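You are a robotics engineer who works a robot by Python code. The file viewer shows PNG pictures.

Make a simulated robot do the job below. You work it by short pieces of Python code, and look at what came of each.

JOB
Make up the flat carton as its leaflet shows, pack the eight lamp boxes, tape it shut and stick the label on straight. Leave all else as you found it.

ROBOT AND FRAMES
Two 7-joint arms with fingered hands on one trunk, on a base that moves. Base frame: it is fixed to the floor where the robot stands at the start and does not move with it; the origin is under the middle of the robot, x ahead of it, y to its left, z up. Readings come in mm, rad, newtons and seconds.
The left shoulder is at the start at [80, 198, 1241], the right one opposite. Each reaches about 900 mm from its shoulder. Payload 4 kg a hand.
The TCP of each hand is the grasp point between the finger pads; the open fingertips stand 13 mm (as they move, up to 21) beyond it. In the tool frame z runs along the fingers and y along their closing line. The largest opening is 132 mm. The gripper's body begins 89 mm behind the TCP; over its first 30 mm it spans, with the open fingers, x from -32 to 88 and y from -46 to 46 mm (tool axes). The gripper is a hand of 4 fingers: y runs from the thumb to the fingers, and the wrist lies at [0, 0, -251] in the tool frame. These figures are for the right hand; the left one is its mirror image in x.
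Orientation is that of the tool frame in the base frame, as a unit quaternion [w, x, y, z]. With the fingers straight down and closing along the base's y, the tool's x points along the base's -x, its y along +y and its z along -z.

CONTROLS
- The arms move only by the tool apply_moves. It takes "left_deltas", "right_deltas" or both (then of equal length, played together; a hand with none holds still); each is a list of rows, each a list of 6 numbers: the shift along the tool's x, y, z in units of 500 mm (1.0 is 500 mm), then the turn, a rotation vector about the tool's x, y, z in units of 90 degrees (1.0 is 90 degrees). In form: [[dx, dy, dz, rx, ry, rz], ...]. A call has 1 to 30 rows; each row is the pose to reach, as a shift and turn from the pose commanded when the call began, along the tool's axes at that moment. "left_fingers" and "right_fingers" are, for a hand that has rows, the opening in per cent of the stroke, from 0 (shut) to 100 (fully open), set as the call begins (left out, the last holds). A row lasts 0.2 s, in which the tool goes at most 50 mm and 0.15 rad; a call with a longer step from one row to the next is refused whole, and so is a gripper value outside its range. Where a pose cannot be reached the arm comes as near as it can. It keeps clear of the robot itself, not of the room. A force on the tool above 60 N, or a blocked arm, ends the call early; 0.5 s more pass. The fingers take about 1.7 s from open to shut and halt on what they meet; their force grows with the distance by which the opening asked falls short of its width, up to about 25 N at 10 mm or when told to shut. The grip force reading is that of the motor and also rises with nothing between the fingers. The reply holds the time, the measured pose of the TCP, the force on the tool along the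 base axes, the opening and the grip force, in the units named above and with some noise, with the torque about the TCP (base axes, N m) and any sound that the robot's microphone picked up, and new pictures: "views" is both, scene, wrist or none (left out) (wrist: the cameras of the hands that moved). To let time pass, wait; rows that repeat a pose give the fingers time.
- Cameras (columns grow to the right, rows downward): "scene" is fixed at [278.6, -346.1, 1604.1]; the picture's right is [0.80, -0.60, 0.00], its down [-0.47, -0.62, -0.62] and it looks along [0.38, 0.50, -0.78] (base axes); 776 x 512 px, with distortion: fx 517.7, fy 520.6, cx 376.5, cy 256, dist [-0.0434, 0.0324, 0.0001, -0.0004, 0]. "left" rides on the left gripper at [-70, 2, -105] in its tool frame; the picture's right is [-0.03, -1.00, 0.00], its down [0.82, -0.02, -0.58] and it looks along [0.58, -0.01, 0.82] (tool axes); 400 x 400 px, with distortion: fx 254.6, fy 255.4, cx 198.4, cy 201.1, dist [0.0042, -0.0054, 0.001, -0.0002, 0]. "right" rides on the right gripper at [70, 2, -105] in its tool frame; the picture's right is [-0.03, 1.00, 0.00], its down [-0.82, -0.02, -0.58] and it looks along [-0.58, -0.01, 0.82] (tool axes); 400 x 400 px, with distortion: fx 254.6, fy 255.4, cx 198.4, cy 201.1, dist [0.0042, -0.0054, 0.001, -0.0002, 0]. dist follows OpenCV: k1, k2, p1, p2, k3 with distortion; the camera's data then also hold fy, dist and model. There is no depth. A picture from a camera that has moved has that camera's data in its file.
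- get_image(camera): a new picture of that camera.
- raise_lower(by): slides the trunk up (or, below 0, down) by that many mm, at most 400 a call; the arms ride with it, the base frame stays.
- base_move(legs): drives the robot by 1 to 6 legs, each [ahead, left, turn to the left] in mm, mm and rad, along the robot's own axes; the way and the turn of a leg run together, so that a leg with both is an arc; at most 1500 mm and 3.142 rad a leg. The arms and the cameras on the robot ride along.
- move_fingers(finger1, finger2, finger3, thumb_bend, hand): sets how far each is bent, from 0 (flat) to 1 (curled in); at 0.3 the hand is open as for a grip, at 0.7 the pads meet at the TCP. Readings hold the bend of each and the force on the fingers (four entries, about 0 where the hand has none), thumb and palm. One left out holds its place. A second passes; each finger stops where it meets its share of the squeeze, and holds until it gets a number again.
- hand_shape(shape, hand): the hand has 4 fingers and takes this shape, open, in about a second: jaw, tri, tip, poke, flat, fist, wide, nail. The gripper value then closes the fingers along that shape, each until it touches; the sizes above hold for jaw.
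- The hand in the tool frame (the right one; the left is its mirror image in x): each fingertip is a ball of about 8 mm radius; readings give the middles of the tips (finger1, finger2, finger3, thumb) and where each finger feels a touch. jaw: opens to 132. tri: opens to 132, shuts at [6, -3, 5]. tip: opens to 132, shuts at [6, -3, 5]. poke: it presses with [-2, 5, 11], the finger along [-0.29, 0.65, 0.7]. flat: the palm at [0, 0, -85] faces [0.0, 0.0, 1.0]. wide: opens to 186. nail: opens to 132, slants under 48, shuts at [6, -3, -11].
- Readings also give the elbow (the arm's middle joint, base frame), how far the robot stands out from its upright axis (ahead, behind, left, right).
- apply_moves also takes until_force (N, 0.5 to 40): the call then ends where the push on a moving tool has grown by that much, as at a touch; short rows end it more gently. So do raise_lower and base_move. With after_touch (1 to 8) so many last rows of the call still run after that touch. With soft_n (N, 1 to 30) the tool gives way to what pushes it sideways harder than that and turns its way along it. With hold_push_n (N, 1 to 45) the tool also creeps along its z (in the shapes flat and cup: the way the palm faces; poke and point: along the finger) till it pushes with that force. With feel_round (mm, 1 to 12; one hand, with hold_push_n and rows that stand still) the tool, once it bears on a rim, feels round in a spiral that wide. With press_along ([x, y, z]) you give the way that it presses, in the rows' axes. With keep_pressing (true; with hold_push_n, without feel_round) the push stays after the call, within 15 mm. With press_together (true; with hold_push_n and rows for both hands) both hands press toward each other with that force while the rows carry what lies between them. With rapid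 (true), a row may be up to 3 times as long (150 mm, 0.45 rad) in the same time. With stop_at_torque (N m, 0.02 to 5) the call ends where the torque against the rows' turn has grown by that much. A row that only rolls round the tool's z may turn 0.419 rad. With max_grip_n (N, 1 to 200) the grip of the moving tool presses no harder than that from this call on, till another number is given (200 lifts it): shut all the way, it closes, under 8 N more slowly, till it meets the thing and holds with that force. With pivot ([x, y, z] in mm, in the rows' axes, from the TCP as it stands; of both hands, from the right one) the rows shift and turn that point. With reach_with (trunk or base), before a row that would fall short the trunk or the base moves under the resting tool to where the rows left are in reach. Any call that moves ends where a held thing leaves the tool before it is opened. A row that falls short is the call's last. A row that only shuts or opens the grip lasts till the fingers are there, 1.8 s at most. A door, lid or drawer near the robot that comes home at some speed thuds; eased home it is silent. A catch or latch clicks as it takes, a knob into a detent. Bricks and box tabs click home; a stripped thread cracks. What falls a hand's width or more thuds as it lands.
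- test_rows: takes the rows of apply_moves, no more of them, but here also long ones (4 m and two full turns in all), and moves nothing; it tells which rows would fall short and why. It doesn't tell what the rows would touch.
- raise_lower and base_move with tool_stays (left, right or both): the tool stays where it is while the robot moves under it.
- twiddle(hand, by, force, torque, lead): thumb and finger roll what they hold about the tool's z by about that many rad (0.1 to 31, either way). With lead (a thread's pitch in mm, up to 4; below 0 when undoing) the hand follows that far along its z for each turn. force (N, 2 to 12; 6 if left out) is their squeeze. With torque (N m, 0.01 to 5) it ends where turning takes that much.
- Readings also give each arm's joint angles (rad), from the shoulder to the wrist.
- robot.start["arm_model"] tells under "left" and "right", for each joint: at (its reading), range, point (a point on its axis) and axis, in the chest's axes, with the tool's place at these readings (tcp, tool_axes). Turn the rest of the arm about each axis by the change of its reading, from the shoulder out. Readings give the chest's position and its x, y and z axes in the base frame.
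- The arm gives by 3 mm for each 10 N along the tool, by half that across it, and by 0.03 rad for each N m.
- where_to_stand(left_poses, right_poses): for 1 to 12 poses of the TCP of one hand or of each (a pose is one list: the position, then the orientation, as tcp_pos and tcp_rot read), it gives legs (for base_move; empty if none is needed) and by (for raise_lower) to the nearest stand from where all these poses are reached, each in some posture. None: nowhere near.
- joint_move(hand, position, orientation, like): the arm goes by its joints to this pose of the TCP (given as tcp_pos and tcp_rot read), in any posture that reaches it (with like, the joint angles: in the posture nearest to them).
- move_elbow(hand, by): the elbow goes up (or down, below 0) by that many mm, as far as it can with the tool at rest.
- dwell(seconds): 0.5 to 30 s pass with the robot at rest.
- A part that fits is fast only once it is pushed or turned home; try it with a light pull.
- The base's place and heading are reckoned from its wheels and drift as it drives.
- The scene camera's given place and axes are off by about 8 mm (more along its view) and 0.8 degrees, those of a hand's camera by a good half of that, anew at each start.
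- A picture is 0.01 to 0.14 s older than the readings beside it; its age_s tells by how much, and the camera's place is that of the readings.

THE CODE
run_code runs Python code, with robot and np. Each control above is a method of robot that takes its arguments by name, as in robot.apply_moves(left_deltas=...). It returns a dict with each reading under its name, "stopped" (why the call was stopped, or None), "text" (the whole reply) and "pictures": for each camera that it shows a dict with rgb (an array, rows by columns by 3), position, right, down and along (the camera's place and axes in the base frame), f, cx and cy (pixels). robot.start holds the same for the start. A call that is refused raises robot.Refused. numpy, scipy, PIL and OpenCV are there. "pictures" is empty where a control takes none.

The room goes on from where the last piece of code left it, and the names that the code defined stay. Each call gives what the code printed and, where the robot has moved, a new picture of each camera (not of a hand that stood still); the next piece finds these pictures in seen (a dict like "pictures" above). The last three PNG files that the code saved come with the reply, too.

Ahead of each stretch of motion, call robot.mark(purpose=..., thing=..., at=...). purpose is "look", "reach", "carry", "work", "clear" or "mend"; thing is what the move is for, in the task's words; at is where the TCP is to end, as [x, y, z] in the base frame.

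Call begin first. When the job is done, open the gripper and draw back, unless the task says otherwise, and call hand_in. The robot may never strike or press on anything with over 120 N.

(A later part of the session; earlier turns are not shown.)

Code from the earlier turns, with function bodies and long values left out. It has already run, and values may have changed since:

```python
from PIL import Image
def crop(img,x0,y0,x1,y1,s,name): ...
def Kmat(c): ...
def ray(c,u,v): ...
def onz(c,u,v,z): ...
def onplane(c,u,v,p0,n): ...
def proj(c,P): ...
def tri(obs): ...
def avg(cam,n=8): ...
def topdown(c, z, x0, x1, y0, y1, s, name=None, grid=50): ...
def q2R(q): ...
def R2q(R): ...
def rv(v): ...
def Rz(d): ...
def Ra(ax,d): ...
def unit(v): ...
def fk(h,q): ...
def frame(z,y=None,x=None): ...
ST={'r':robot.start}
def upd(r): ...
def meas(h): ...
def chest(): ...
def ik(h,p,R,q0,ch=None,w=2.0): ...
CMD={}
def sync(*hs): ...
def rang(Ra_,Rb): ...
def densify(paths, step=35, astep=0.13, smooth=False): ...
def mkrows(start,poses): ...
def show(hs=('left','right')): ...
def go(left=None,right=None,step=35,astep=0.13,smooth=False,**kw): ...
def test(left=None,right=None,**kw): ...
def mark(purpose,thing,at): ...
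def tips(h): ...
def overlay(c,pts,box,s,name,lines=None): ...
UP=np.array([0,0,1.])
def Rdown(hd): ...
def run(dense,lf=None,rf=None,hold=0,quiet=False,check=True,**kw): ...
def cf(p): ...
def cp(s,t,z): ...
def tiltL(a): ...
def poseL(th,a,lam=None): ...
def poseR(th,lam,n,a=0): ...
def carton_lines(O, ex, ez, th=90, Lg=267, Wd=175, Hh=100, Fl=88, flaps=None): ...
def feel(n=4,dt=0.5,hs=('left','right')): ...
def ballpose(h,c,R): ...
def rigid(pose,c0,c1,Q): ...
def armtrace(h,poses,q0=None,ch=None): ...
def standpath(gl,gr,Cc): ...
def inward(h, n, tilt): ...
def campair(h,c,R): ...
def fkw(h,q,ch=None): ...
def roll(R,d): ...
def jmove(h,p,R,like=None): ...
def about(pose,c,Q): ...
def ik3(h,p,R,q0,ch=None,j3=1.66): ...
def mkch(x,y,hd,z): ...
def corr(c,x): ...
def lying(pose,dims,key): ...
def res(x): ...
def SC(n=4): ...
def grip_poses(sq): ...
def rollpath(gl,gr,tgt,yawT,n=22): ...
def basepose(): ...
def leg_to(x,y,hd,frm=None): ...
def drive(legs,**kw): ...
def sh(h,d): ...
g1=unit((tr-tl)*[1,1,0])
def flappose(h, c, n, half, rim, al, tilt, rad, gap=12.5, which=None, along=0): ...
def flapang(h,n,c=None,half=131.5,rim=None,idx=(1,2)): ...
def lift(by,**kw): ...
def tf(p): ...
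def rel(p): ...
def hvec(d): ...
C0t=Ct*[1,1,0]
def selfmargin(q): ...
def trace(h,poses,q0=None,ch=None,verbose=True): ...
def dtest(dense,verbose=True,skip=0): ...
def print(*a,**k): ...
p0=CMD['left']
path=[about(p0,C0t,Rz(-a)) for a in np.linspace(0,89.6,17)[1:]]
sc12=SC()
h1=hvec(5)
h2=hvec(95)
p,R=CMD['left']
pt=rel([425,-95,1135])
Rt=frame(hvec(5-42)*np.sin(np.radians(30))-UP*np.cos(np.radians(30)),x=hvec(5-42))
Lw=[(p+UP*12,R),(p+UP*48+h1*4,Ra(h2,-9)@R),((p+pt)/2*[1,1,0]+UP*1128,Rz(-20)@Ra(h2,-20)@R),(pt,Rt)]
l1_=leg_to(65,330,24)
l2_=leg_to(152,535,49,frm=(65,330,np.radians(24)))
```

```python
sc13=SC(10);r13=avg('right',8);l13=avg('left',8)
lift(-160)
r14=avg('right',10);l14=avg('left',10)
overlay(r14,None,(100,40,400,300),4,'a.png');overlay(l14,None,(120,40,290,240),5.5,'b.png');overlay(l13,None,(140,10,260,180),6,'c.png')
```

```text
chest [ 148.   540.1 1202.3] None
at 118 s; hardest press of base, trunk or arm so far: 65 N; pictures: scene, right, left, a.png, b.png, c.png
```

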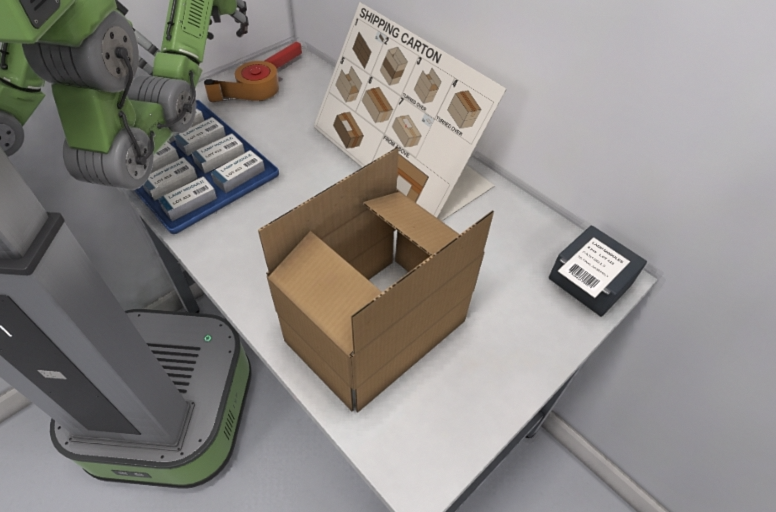

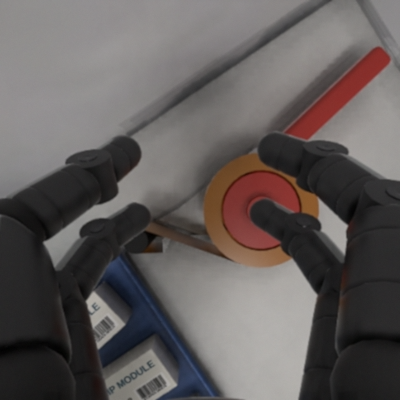

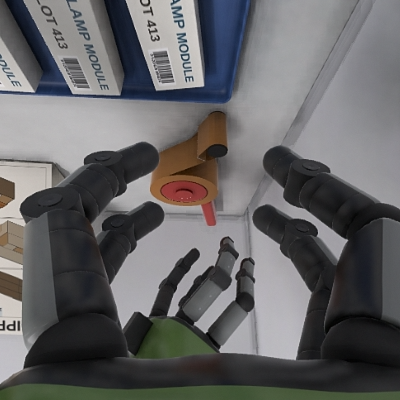

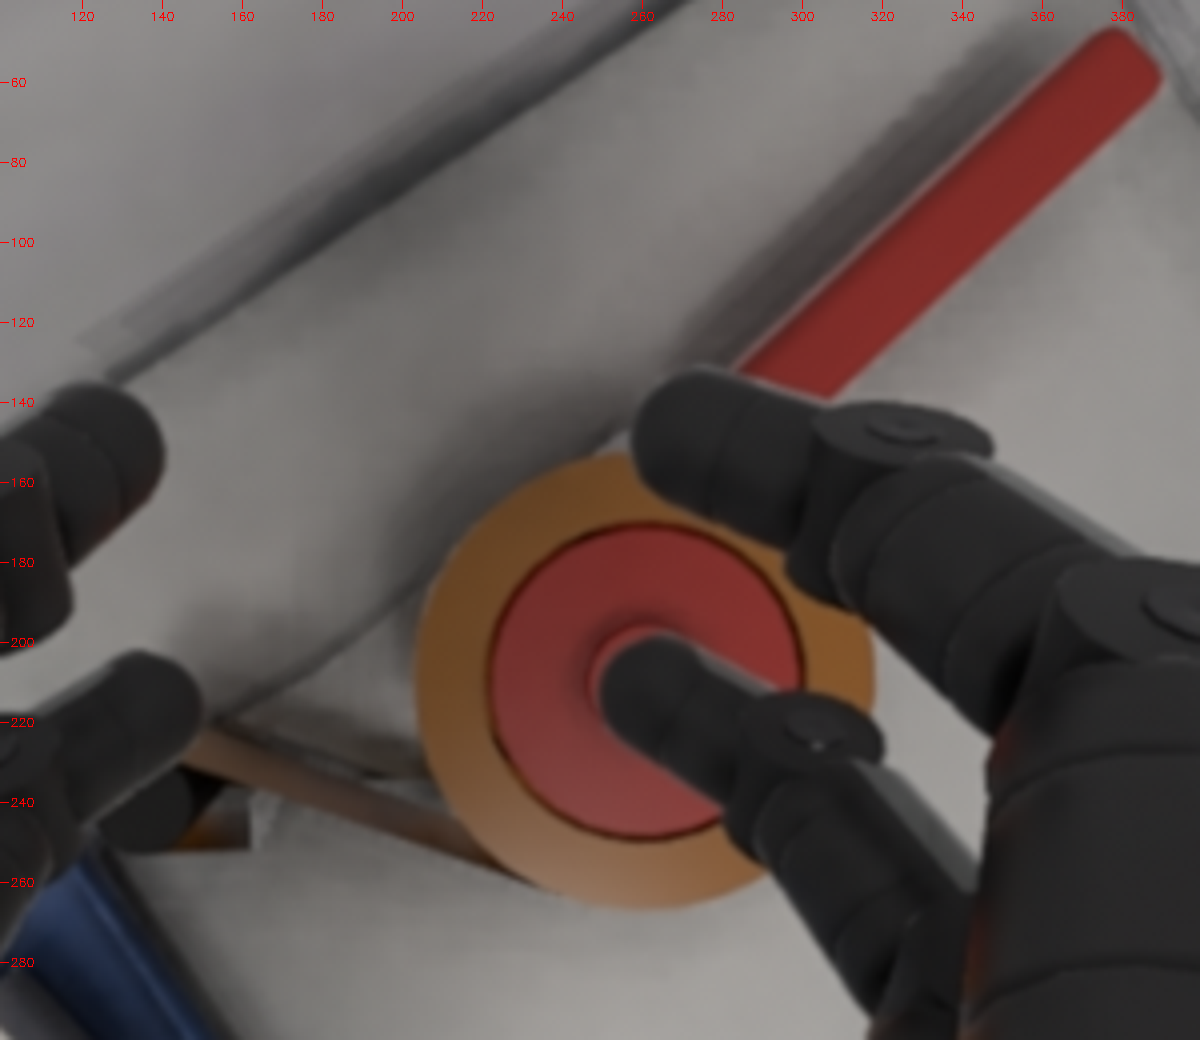

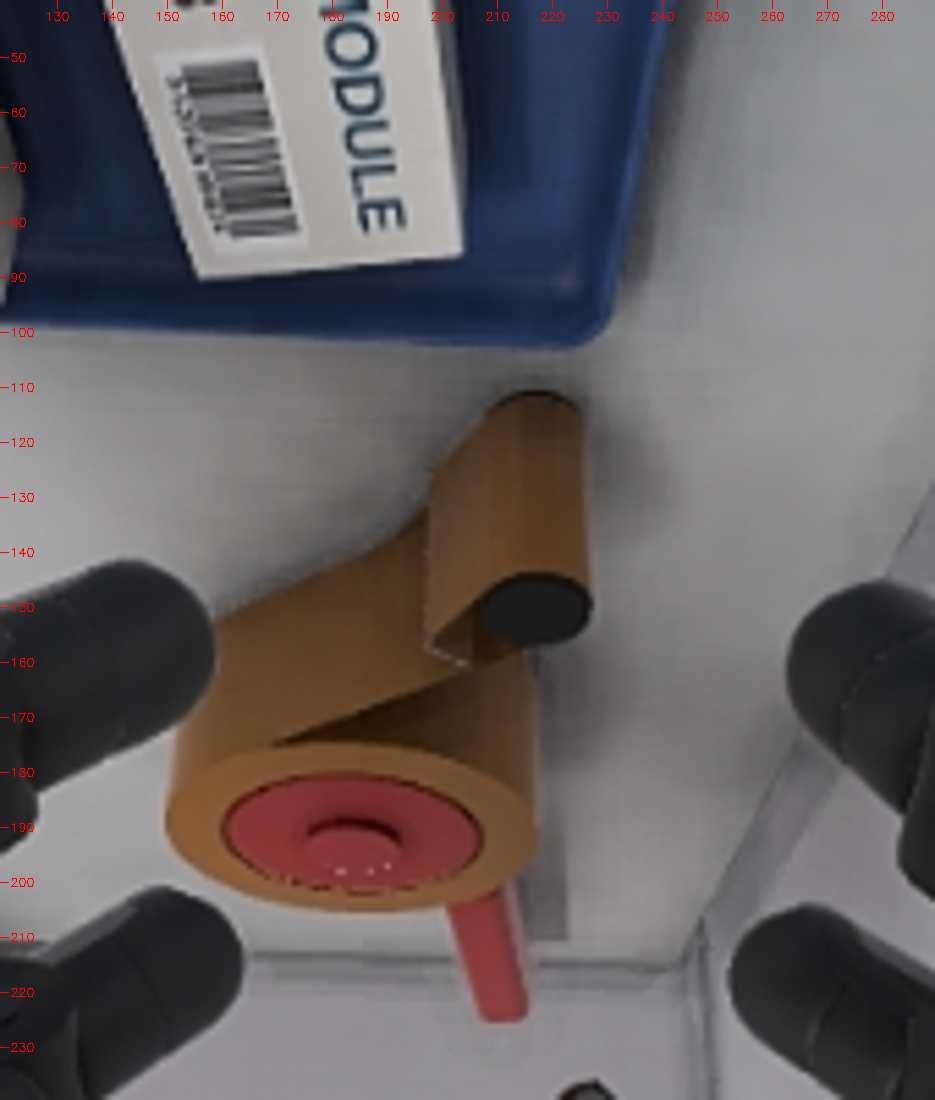

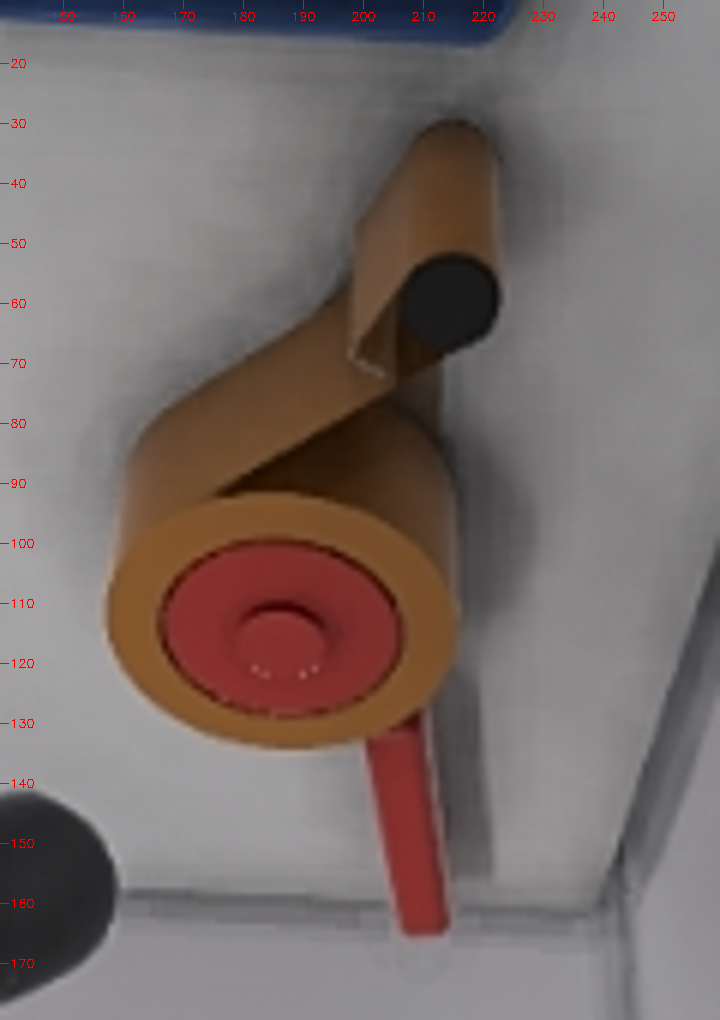

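```python
overlay(r13,None,(140,90,330,250),6.5,'a.png')
print('roll',tri([(r14,260.5,210),(r13,238.5,202)]),tri([(l14,184,190.5),(l13,186.5,114)]),tri([(r14,260.5,210),(r13,238.5,202),(l14,184,190.5),(l13,186.5,114)]),tri([(r14,260.5,210),(sc13,255.5,72.2)]))
print('roller',tri([(l14,217,150.3),(l13,214.7,59.5)]),tri([(r14,135.5,241),(r13,163.5,220),(l14,217,150.3),(l13,214.7,59.5)]))
print('handle end',tri([(r14,384,51.5),(r13,313.5,107)]),tri([(l14,211,225),(l13,210.3,165)]),tri([(r14,384,51.5),(r13,313.5,107),(l14,211,225),(l13,210.3,165)]))
topdown(r14,853,600,940,730,930,4,'b.png',20);topdown(l14,853,600,820,730,900,5,'c.png',20)
```

```text
roll (array([737.7, 807.3, 852.4]), [0.4, 0.4]) (array([742.9, 816.9, 849.5]), [0.8, 0.8]) (array([736.5, 812.1, 855.2]), [4.0, 4.7, 5.5, 3.5]) (array([743. , 805.7, 850.5]), [4.9, 4.9])
roller (array([625.3, 843.8, 853.3]), [0.4, 0.4]) (array([619.1, 838.6, 860.3]), [3.7, 3.5, 4.2, 3.6])
handle end (array([907.7, 888. , 846.8]), [0.9, 0.9]) (array([912.7, 895.8, 843.2]), [0.7, 0.7]) (array([907.5, 891.3, 846.1]), [2.4, 4.2, 4.0, 2.8])
at 118 s; hardest press of base, trunk or arm so far: 65 N; pictures: a.png, b.png, c.png
```

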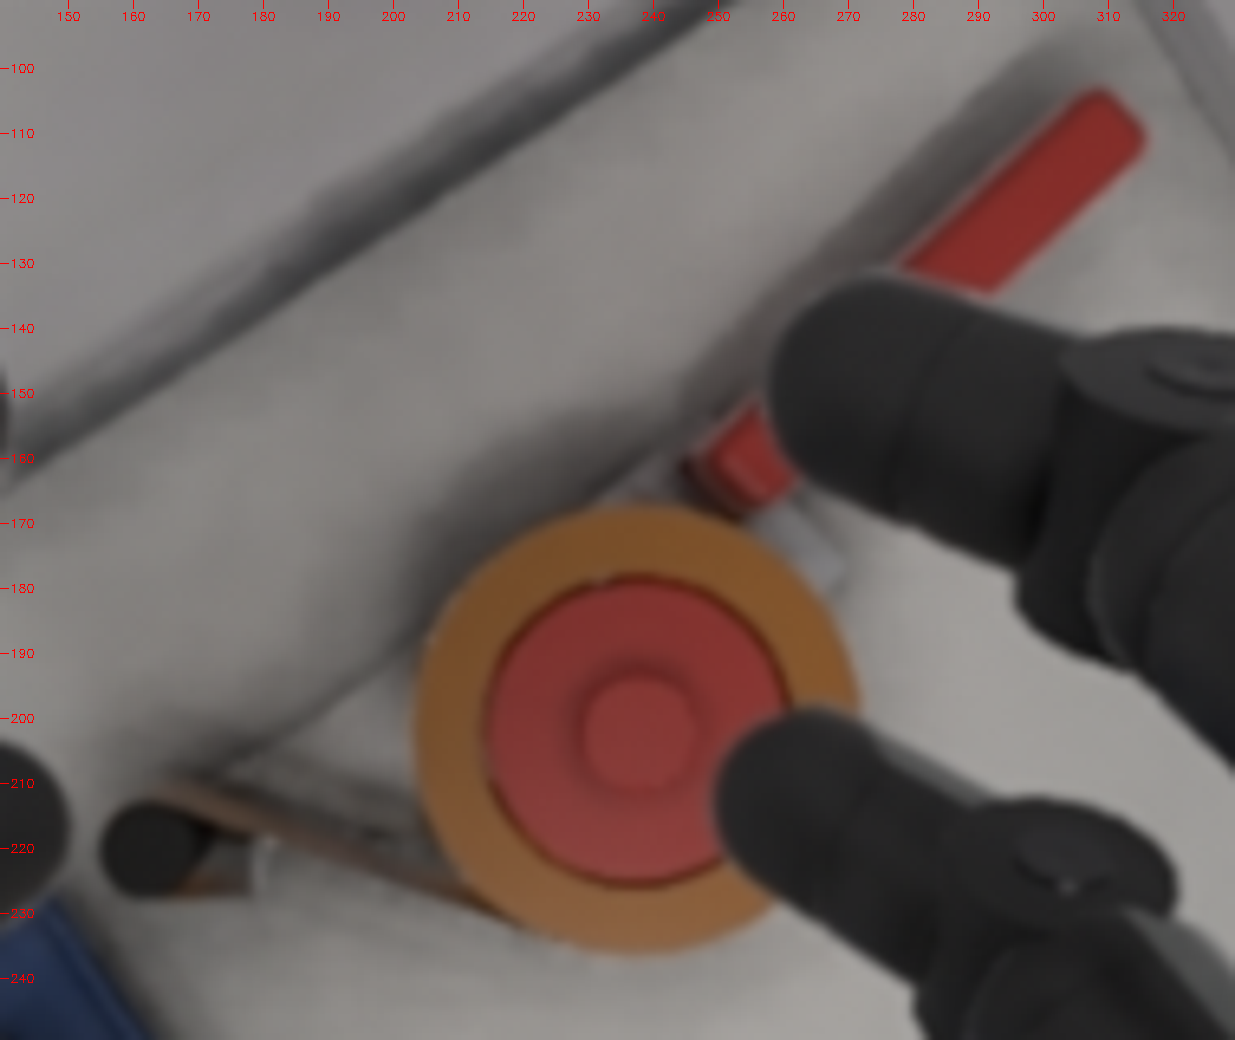

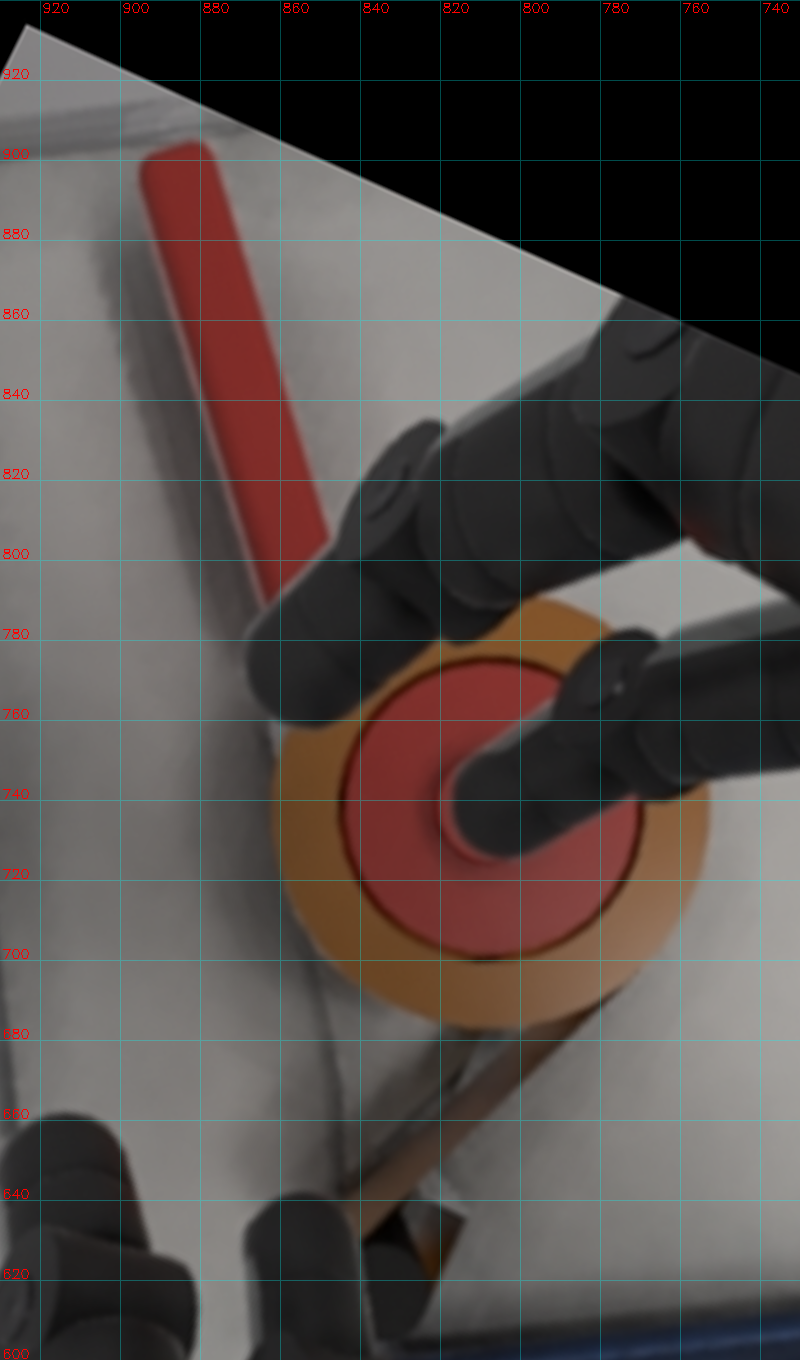

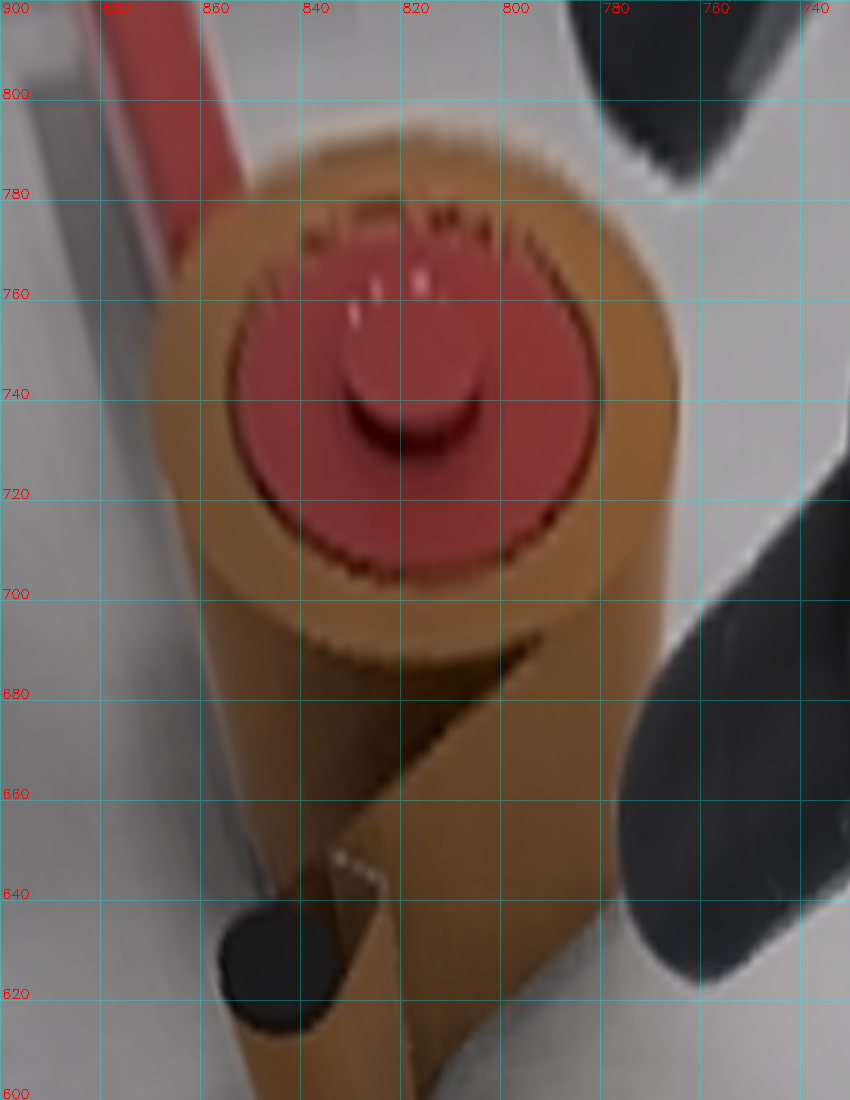

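```python
Gp=np.array([821.2,862.8,833.]);Ghd=16.5
Rw=[(np.array([760,858,945.]),inward('right',hvec(40),15)),(Gp+UP*62,Rdown(Ghd))]
trace('right',Rw+[(Gp,Rdown(Ghd))])
mark('reach','tape dispenser',Gp)
r=go(None,Rw,step=30,smooth=True,rf=48)
r15=avg('right',8)
topdown(r15,846,720,930,790,940,5,'a.png',20);topdown(r15,853,590,800,730,900,5,'b.png',20)
```

```text
right q [  10   29  157    3   65 -200  230] err 0 0.00 m 0.88 elbow [ 493.  609. 1124.] wrist [ 710.  816. 1188.] wloc [ 575. -248.  -13.]
right q [  17   98   64    3   68 -204  266] err 0 0.00 m 1.58 elbow [ 585.  667. 1155.] wrist [ 821.  863. 1146.] wloc [ 683. -302.  -54.]
right q [  17   97   53    3   59 -186  257] err 0 0.00 m 1.57 elbow [ 587.  669. 1132.] wrist [ 821.  863. 1084.] wloc [ 683. -302. -116.]
right p [820.1 864.4 894.2] err [-1.1  1.6 -0.8] z [  -0.    0. -100.] x [96. 28. -0.] F [-0.8, -0.2, -0.5] M [0.0, 0.02, -0.01] open 63.2 ff [0.0, 0.0, 0.0, 0.0, 0.0, 0.0] q [0.17, 0.93, 0.61, 0.21, 0.77, -2.18, 2.74]
t 120.9 stopped None
at 121 s; hardest press of base, trunk or arm so far: 65 N; pictures: scene, right, a.png, b.png
```

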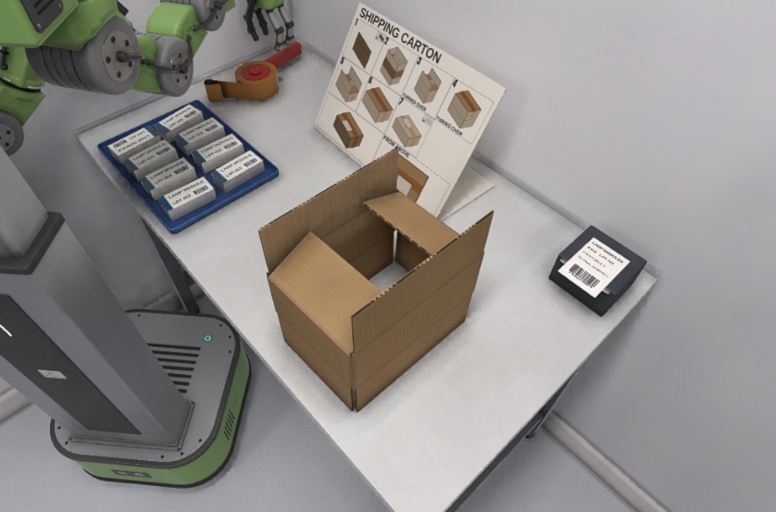

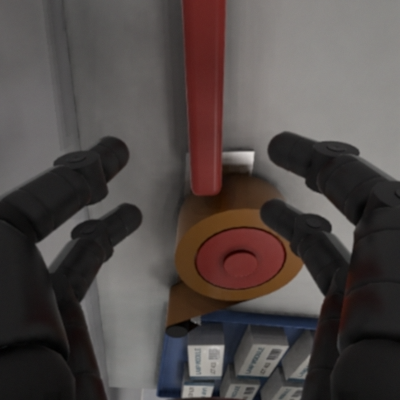

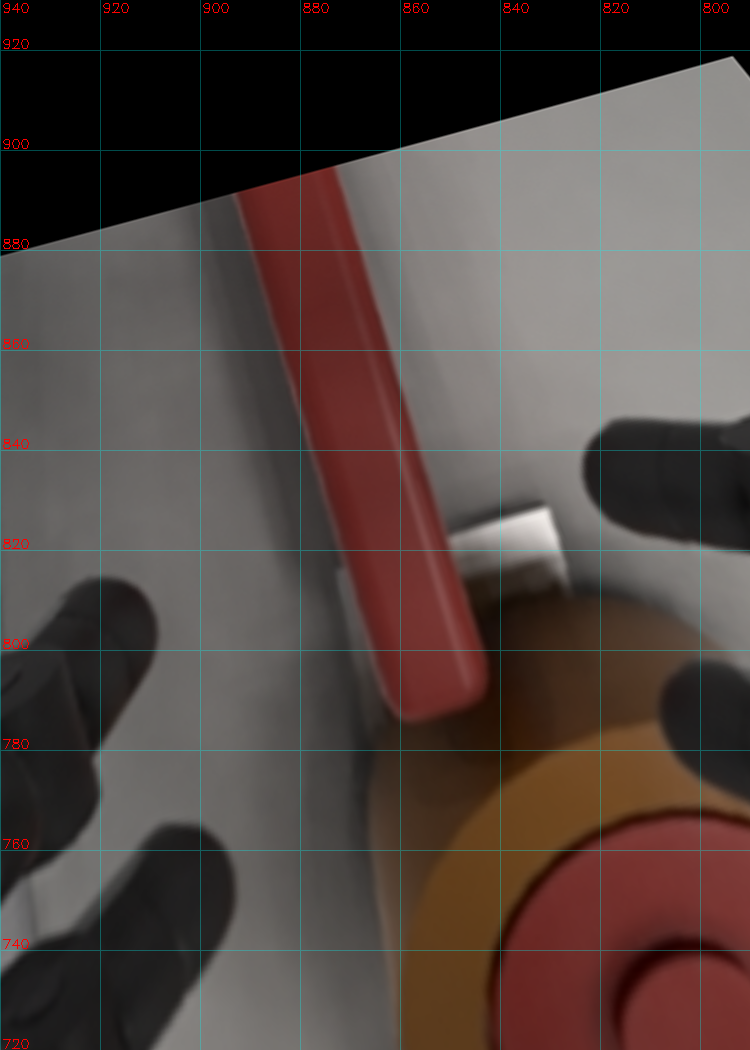

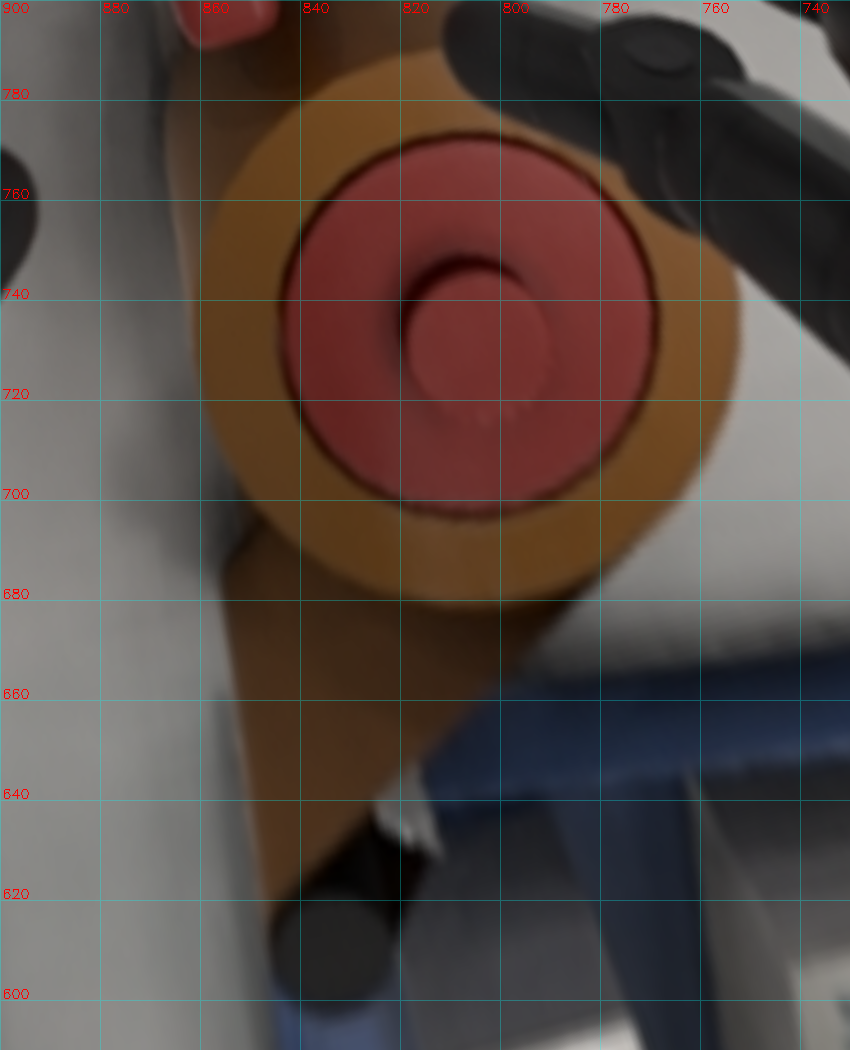

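```python
rollerT=tri([(r15,177.5,332),(r13,162.5,220.3)]);rollT=tri([(r15,240,257),(r13,238,202),(r14,260.5,210)]);print(rollerT,rollT)
Gp=np.array([825.,862.5,833.]);Ghd=16.3
r=go(None,[(Gp,Rdown(Ghd))],step=22,quiet=True)
r=go(None,[(Gp,Rdown(Ghd))],rf=0,max_grip_n=200,hold=2,check=False)
GRASP=meas('right');print(ST['r']['right_fingertips'],ST['r'].get('right_touch'))
r16=avg('right',6);overlay(r16,None,(0,0,400,400),2.5,'a.png')
```

```text
(array([617.8, 834.5, 858. ]), [0.8, 0.8]) (array([737.6, 807.1, 851. ]), [0.4, 0.7, 0.6])
right p [824.7 863.2 833.8] err [-0.3  0.7  0.8] z [  -0.   -0. -100.] x [96. 28. -0.] F [0.9, 0.1, 0.4] M [0.01, -0.05, -0.03] open 17.3 ff [22.7, 21.2, 20.9, 0.1, 23.3, 0.0] q [0.18, 0.93, 0.46, 0.26, 0.67, -2.02, 2.64]
t 125.1 stopped None
[[17.8, 18.2, 5.3], [-17.5, 17.1, 3.8], [-17.9, -14.2, 4.1], [19.5, -13.6, 3.7]] [[17.9, 12.4, 4.9], [-18.0, 12.6, 3.4], [-17.8, -9.1, 3.8], [19.9, -9.3, 5.3]]
at 125 s; hardest press of base, trunk or arm so far: 65 N; pictures: scene, right, a.png
```

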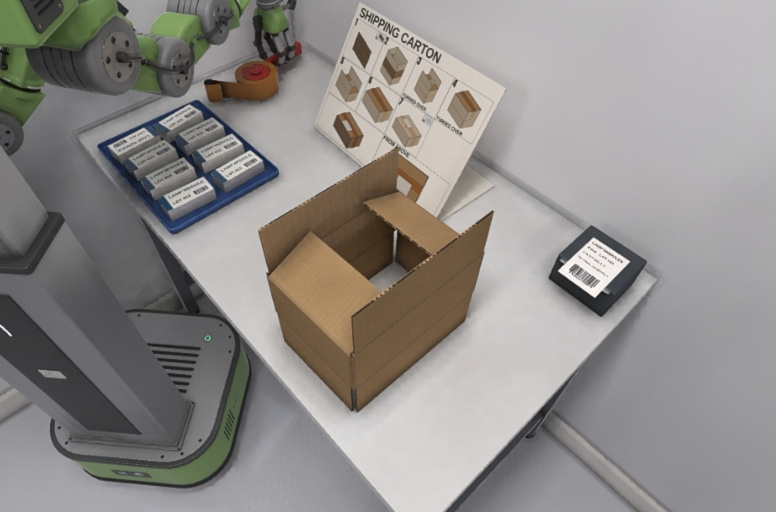

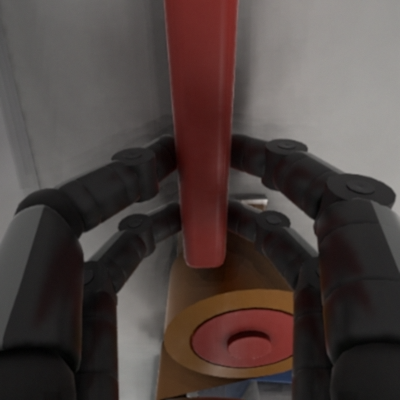

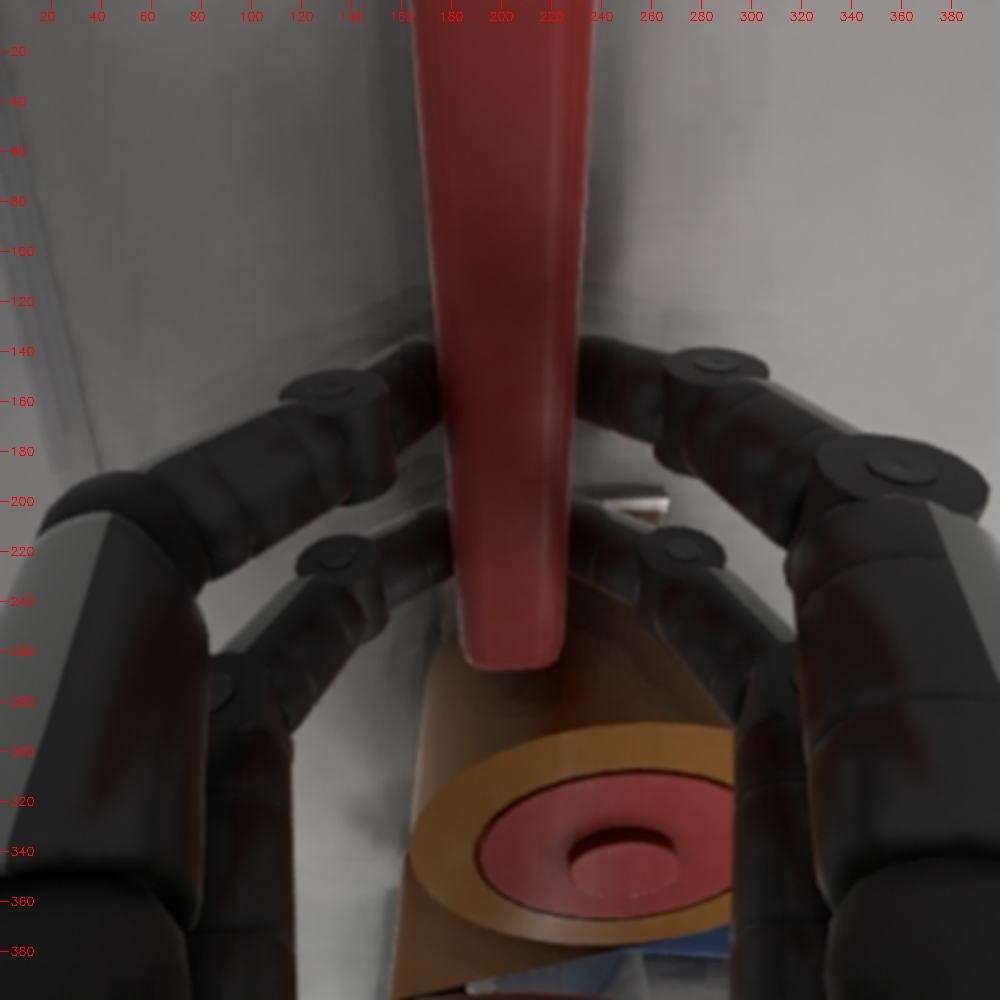

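```python
GUN0=(Gp.copy(),Ghd);BASE_F=basepose();print(BASE_F)
mark('carry','tape dispenser, to lie ready beside the carton',[700,-150,833])
pc=rel([610,-255,925])
Rw=[(Gp+UP*35,Rdown(Ghd)),(Gp+np.array([-25,-10,80]),Rdown(Ghd+6)),(pc,Rdown(42))]
r=go(None,Rw,step=30,smooth=True,hold=2)
print(pc)
lift(222)
```

```text
(np.float64(150.0), np.float64(542.2), np.float64(0.8637536189693159))
right p [739.3 843.3 923.9] err [-0.8  3.  -1.1] z [   0.    0. -100.] x [74. 67.  0.] F [-0.5, -0.6, -4.4] M [0.32, -0.2, 0.02] open 17.9 ff [25.1, 20.9, 19.8, 0.1, 26.1, 0.0] q [0.1, 0.46, 1.22, 0.27, 1.0, -2.52, 2.6]
t 127.9 stopped None
[740.1 840.3 925. ]
chest [ 150.6  542.  1414.9] None
at 132 s; hardest press of base, trunk or arm so far: 65 N; pictures: scene, right, left
```

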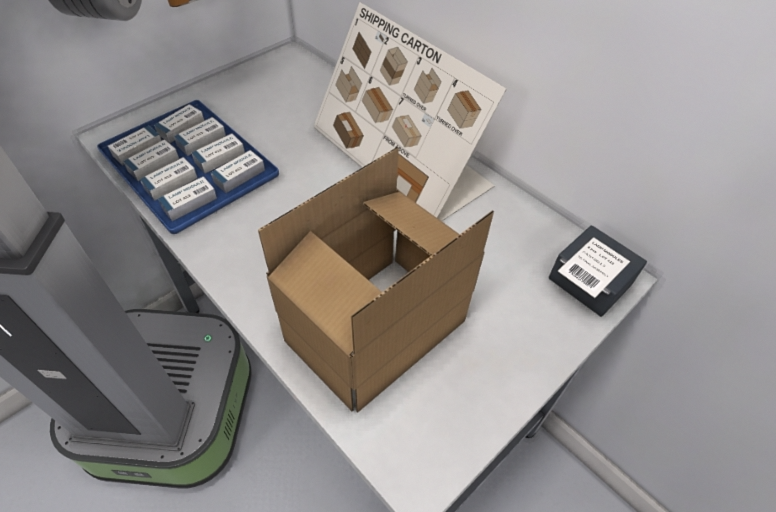

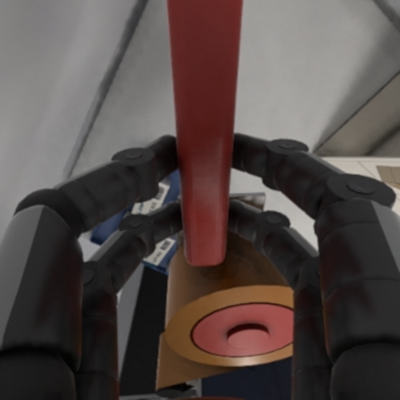

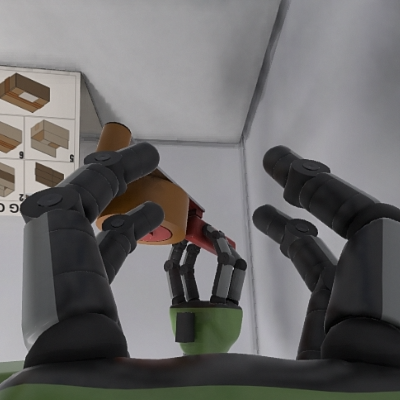

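```python
def hubpx(c):
    im=c['rgb'].astype(float);m=(im[...,0]>1.9*im[...,1])&(im[...,0]>1.9*im[...,2])&(im[...,0]>90)
    m[:285]=False;ys,xs=np.nonzero(m);return round(xs.min()),round(ys.min()),round(ys.max()),round(xs.mean(),1),round(ys.mean(),1)
r17=avg('right',4);print(hubpx(r16),hubpx(r17))
Image.fromarray(np.hstack([r16['rgb'][230:400,140:320],r17['rgb'][230:400,140:320]])).resize((1440,680),Image.BICUBIC).save('a.png')
show()
```

```text
(197, 310, 366, np.float64(253.1), np.float64(335.5)) (193, 304, 355, np.float64(244.1), np.float64(325.7))
left p [ 497.8  800.7 1196. ] err [0. 0. 0.] z [ 49.   7. -87.] x [86. 12. 50.] F [0.0, -0.6, -0.4] M [0.02, -0.03, -0.01] open 52.3 ff [0.0, 0.0, 0.1, 0.0, 0.0, 0.1] q [-0.7, -0.34, 1.37, 1.44, 1.01, -2.52, -0.59]
right p [ 739.2  842.6 1144.3] err [0. 0. 0.] z [   0.    0. -100.] x [74. 67.  0.] F [-0.3, 0.0, -3.2] M [0.3, -0.17, -0.01] open 17.9 ff [24.7, 21.1, 20.2, 0.0, 25.5, 0.0] q [0.1, 0.46, 1.23, 0.26, 1.0, -2.53, 2.6]
t 132.3 stopped None
at 132 s; hardest press of base, trunk or arm so far: 65 N; pictures: a.png
```

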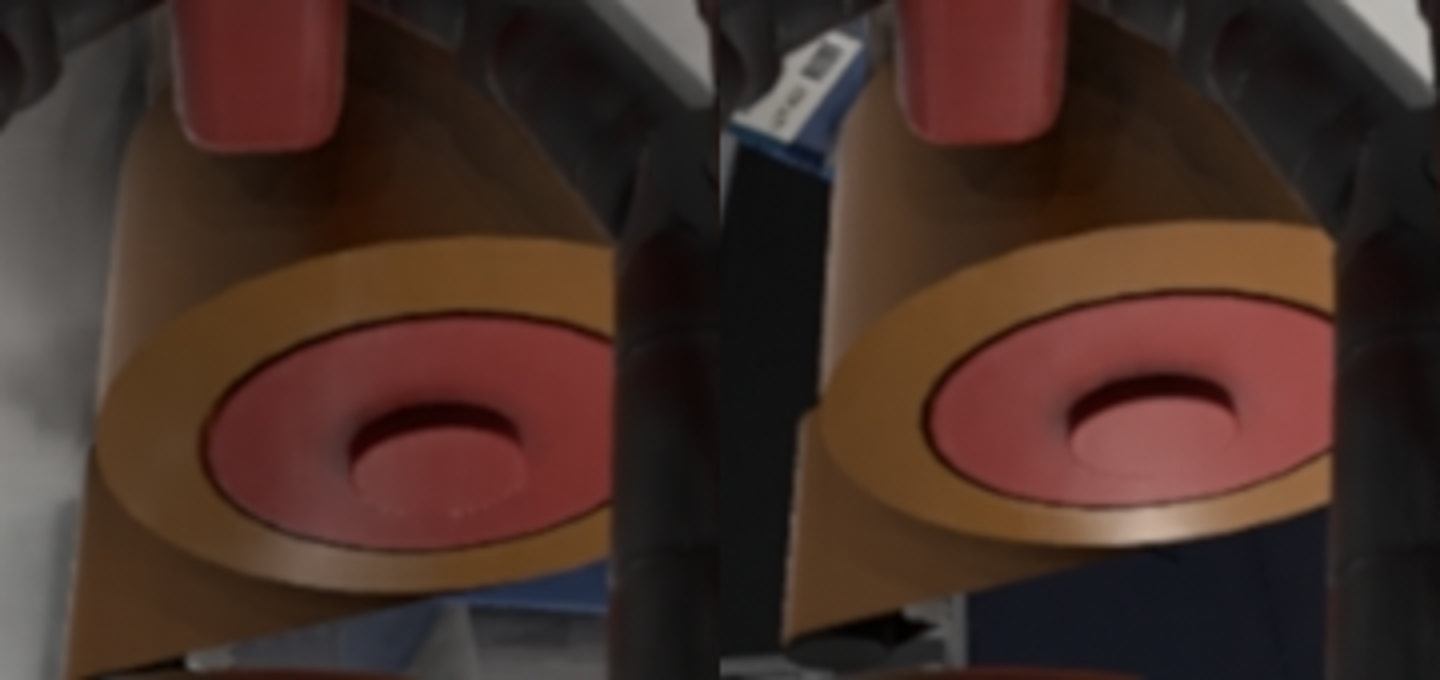

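```python
a=leg_to(70,330,22);b=leg_to(95,-15,5,frm=(70,330,np.radians(22)))
r=drive([a,b]);show()
r18=avg('right',4);print(hubpx(r18))
```

```text
base 94 -26 4.4 [89.1, -23.4, 0.079] None [710.0, 275.0, 313.0, 317.0]
left p [ 523.   -86.6 1196.5] err [0. 0. 0.] z [ 40. -30. -87.] x [ 69. -53.  50.] F [-0.4, 0.4, 0.2] M [-0.01, -0.01, 0.02] open 52.3 ff [0.0, 0.0, 0.1, 0.0, 0.0, 0.0] q [-0.7, -0.34, 1.37, 1.43, 1.01, -2.52, -0.59]
right p [ 722.4 -229.8 1145.8] err [0. 0. 0.] z [   0.    0. -100.] x [100.  -5.   0.] F [-1.1, 0.1, -5.1] M [0.11, -0.36, -0.01] open 16.7 ff [23.3, 20.7, 20.6, 0.0, 23.3, 0.0] q [0.1, 0.46, 1.23, 0.25, 1.0, -2.53, 2.6]
t 136.8 stopped None
(228, 305, 354, np.float64(266.5), np.float64(329.9))
at 137 s; hardest press of base, trunk or arm so far: 65 N; pictures: scene, right, left
```

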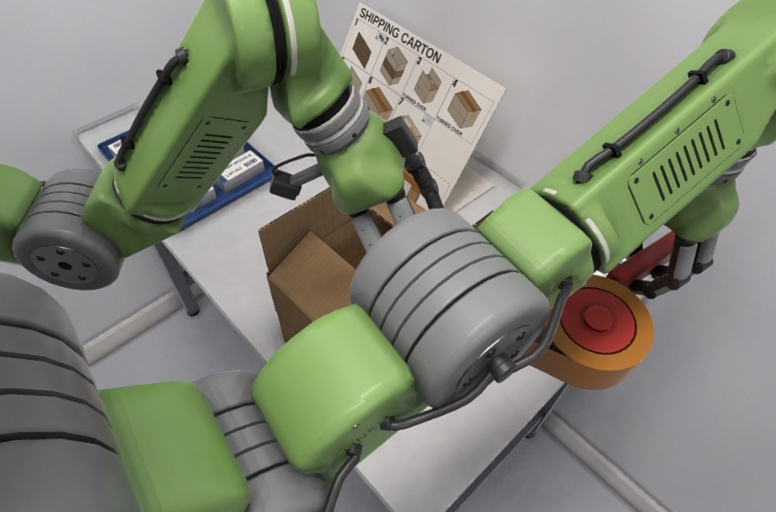

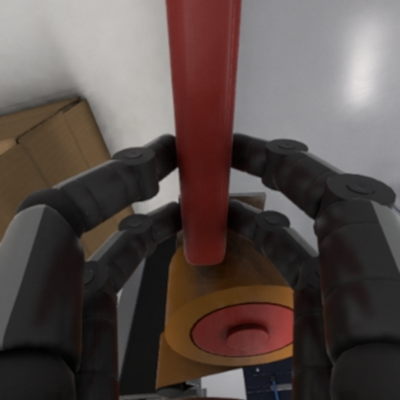

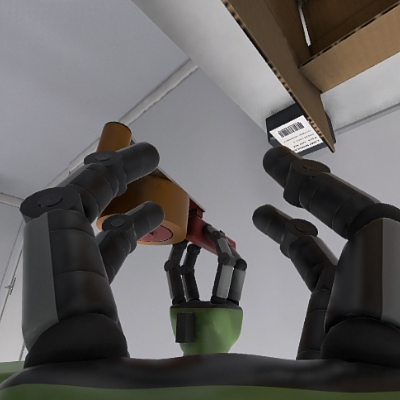

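```python
l18=avg('left',4)
def standing(pose,key,dims=(266,186,101,90),z0=800):
    cx,cy,yaw=pose[:3];a=hvec(yaw);b=hvec(yaw+90);Lg,Wd,Hh,Fl=dims
    sa,sb,z=key
    return np.array([cx,cy,0])+a*sa+b*sb+UP*z
def boxlines(pose,zs=(800,890,991,1081),Lg=266,Wd=186):
    c=[(-1,-1),(1,-1),(1,1),(-1,1),(-1,-1)]
    out=[[standing(pose,(a*Lg/2,b*Wd/2,z)) for a,b in c] for z in zs]
    out+=[[standing(pose,(a*Lg/2,b*Wd/2,z)) for z in np.linspace(zs[0],zs[-1],5)] for a,b in c[:4]]
    return [np.concatenate([np.linspace(p,q,6) for p,q in zip(L[:-1],L[1:])]) for L in out]
PB=[559,25,5]
overlay(sc13,None,(240,130,520,430),3.5,'a.png',boxlines(PB))
overlay(r18,None,(0,0,260,300),3.5,'b.png',boxlines(PB)+[np.linspace([600,-259,800],[950,-221,800],8)])
overlay(l18,None,(180,0,400,220),4,'c.png',boxlines(PB))
```

```text
Traceback (most recent call last):
  File "code68", line 14, in <module>
    overlay(l18,None,(180,0,400,220),4,'c.png',boxlines(PB))
    ~~~~~~~^^^^^^^^^^^^^^^^^^^^^^^^^^^^^^^^^^^^^^^^^^^^^^^^^
  File "code7", line 12, in overlay
    for a,b in zip(uv[:-1],uv[1:]): cv2.line(im,f(a),f(b),(0,255,255),1)
                                    ~~~~~~~~^^^^^^^^^^^^^^^^^^^^^^^^^^^^
cv2.error: OpenCV(4.12.0) :-1: error: (-5:Bad argument) in function 'line'
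> Overload resolution failed:
>  - Can't parse 'pt2'. Sequence item with index 0 has a wrong type
>  - Can't parse 'pt2'. Sequence item with index 0 has a wrong type
at 137 s; hardest press of base, trunk or arm so far: 65 N; pictures: a.png, b.png
```

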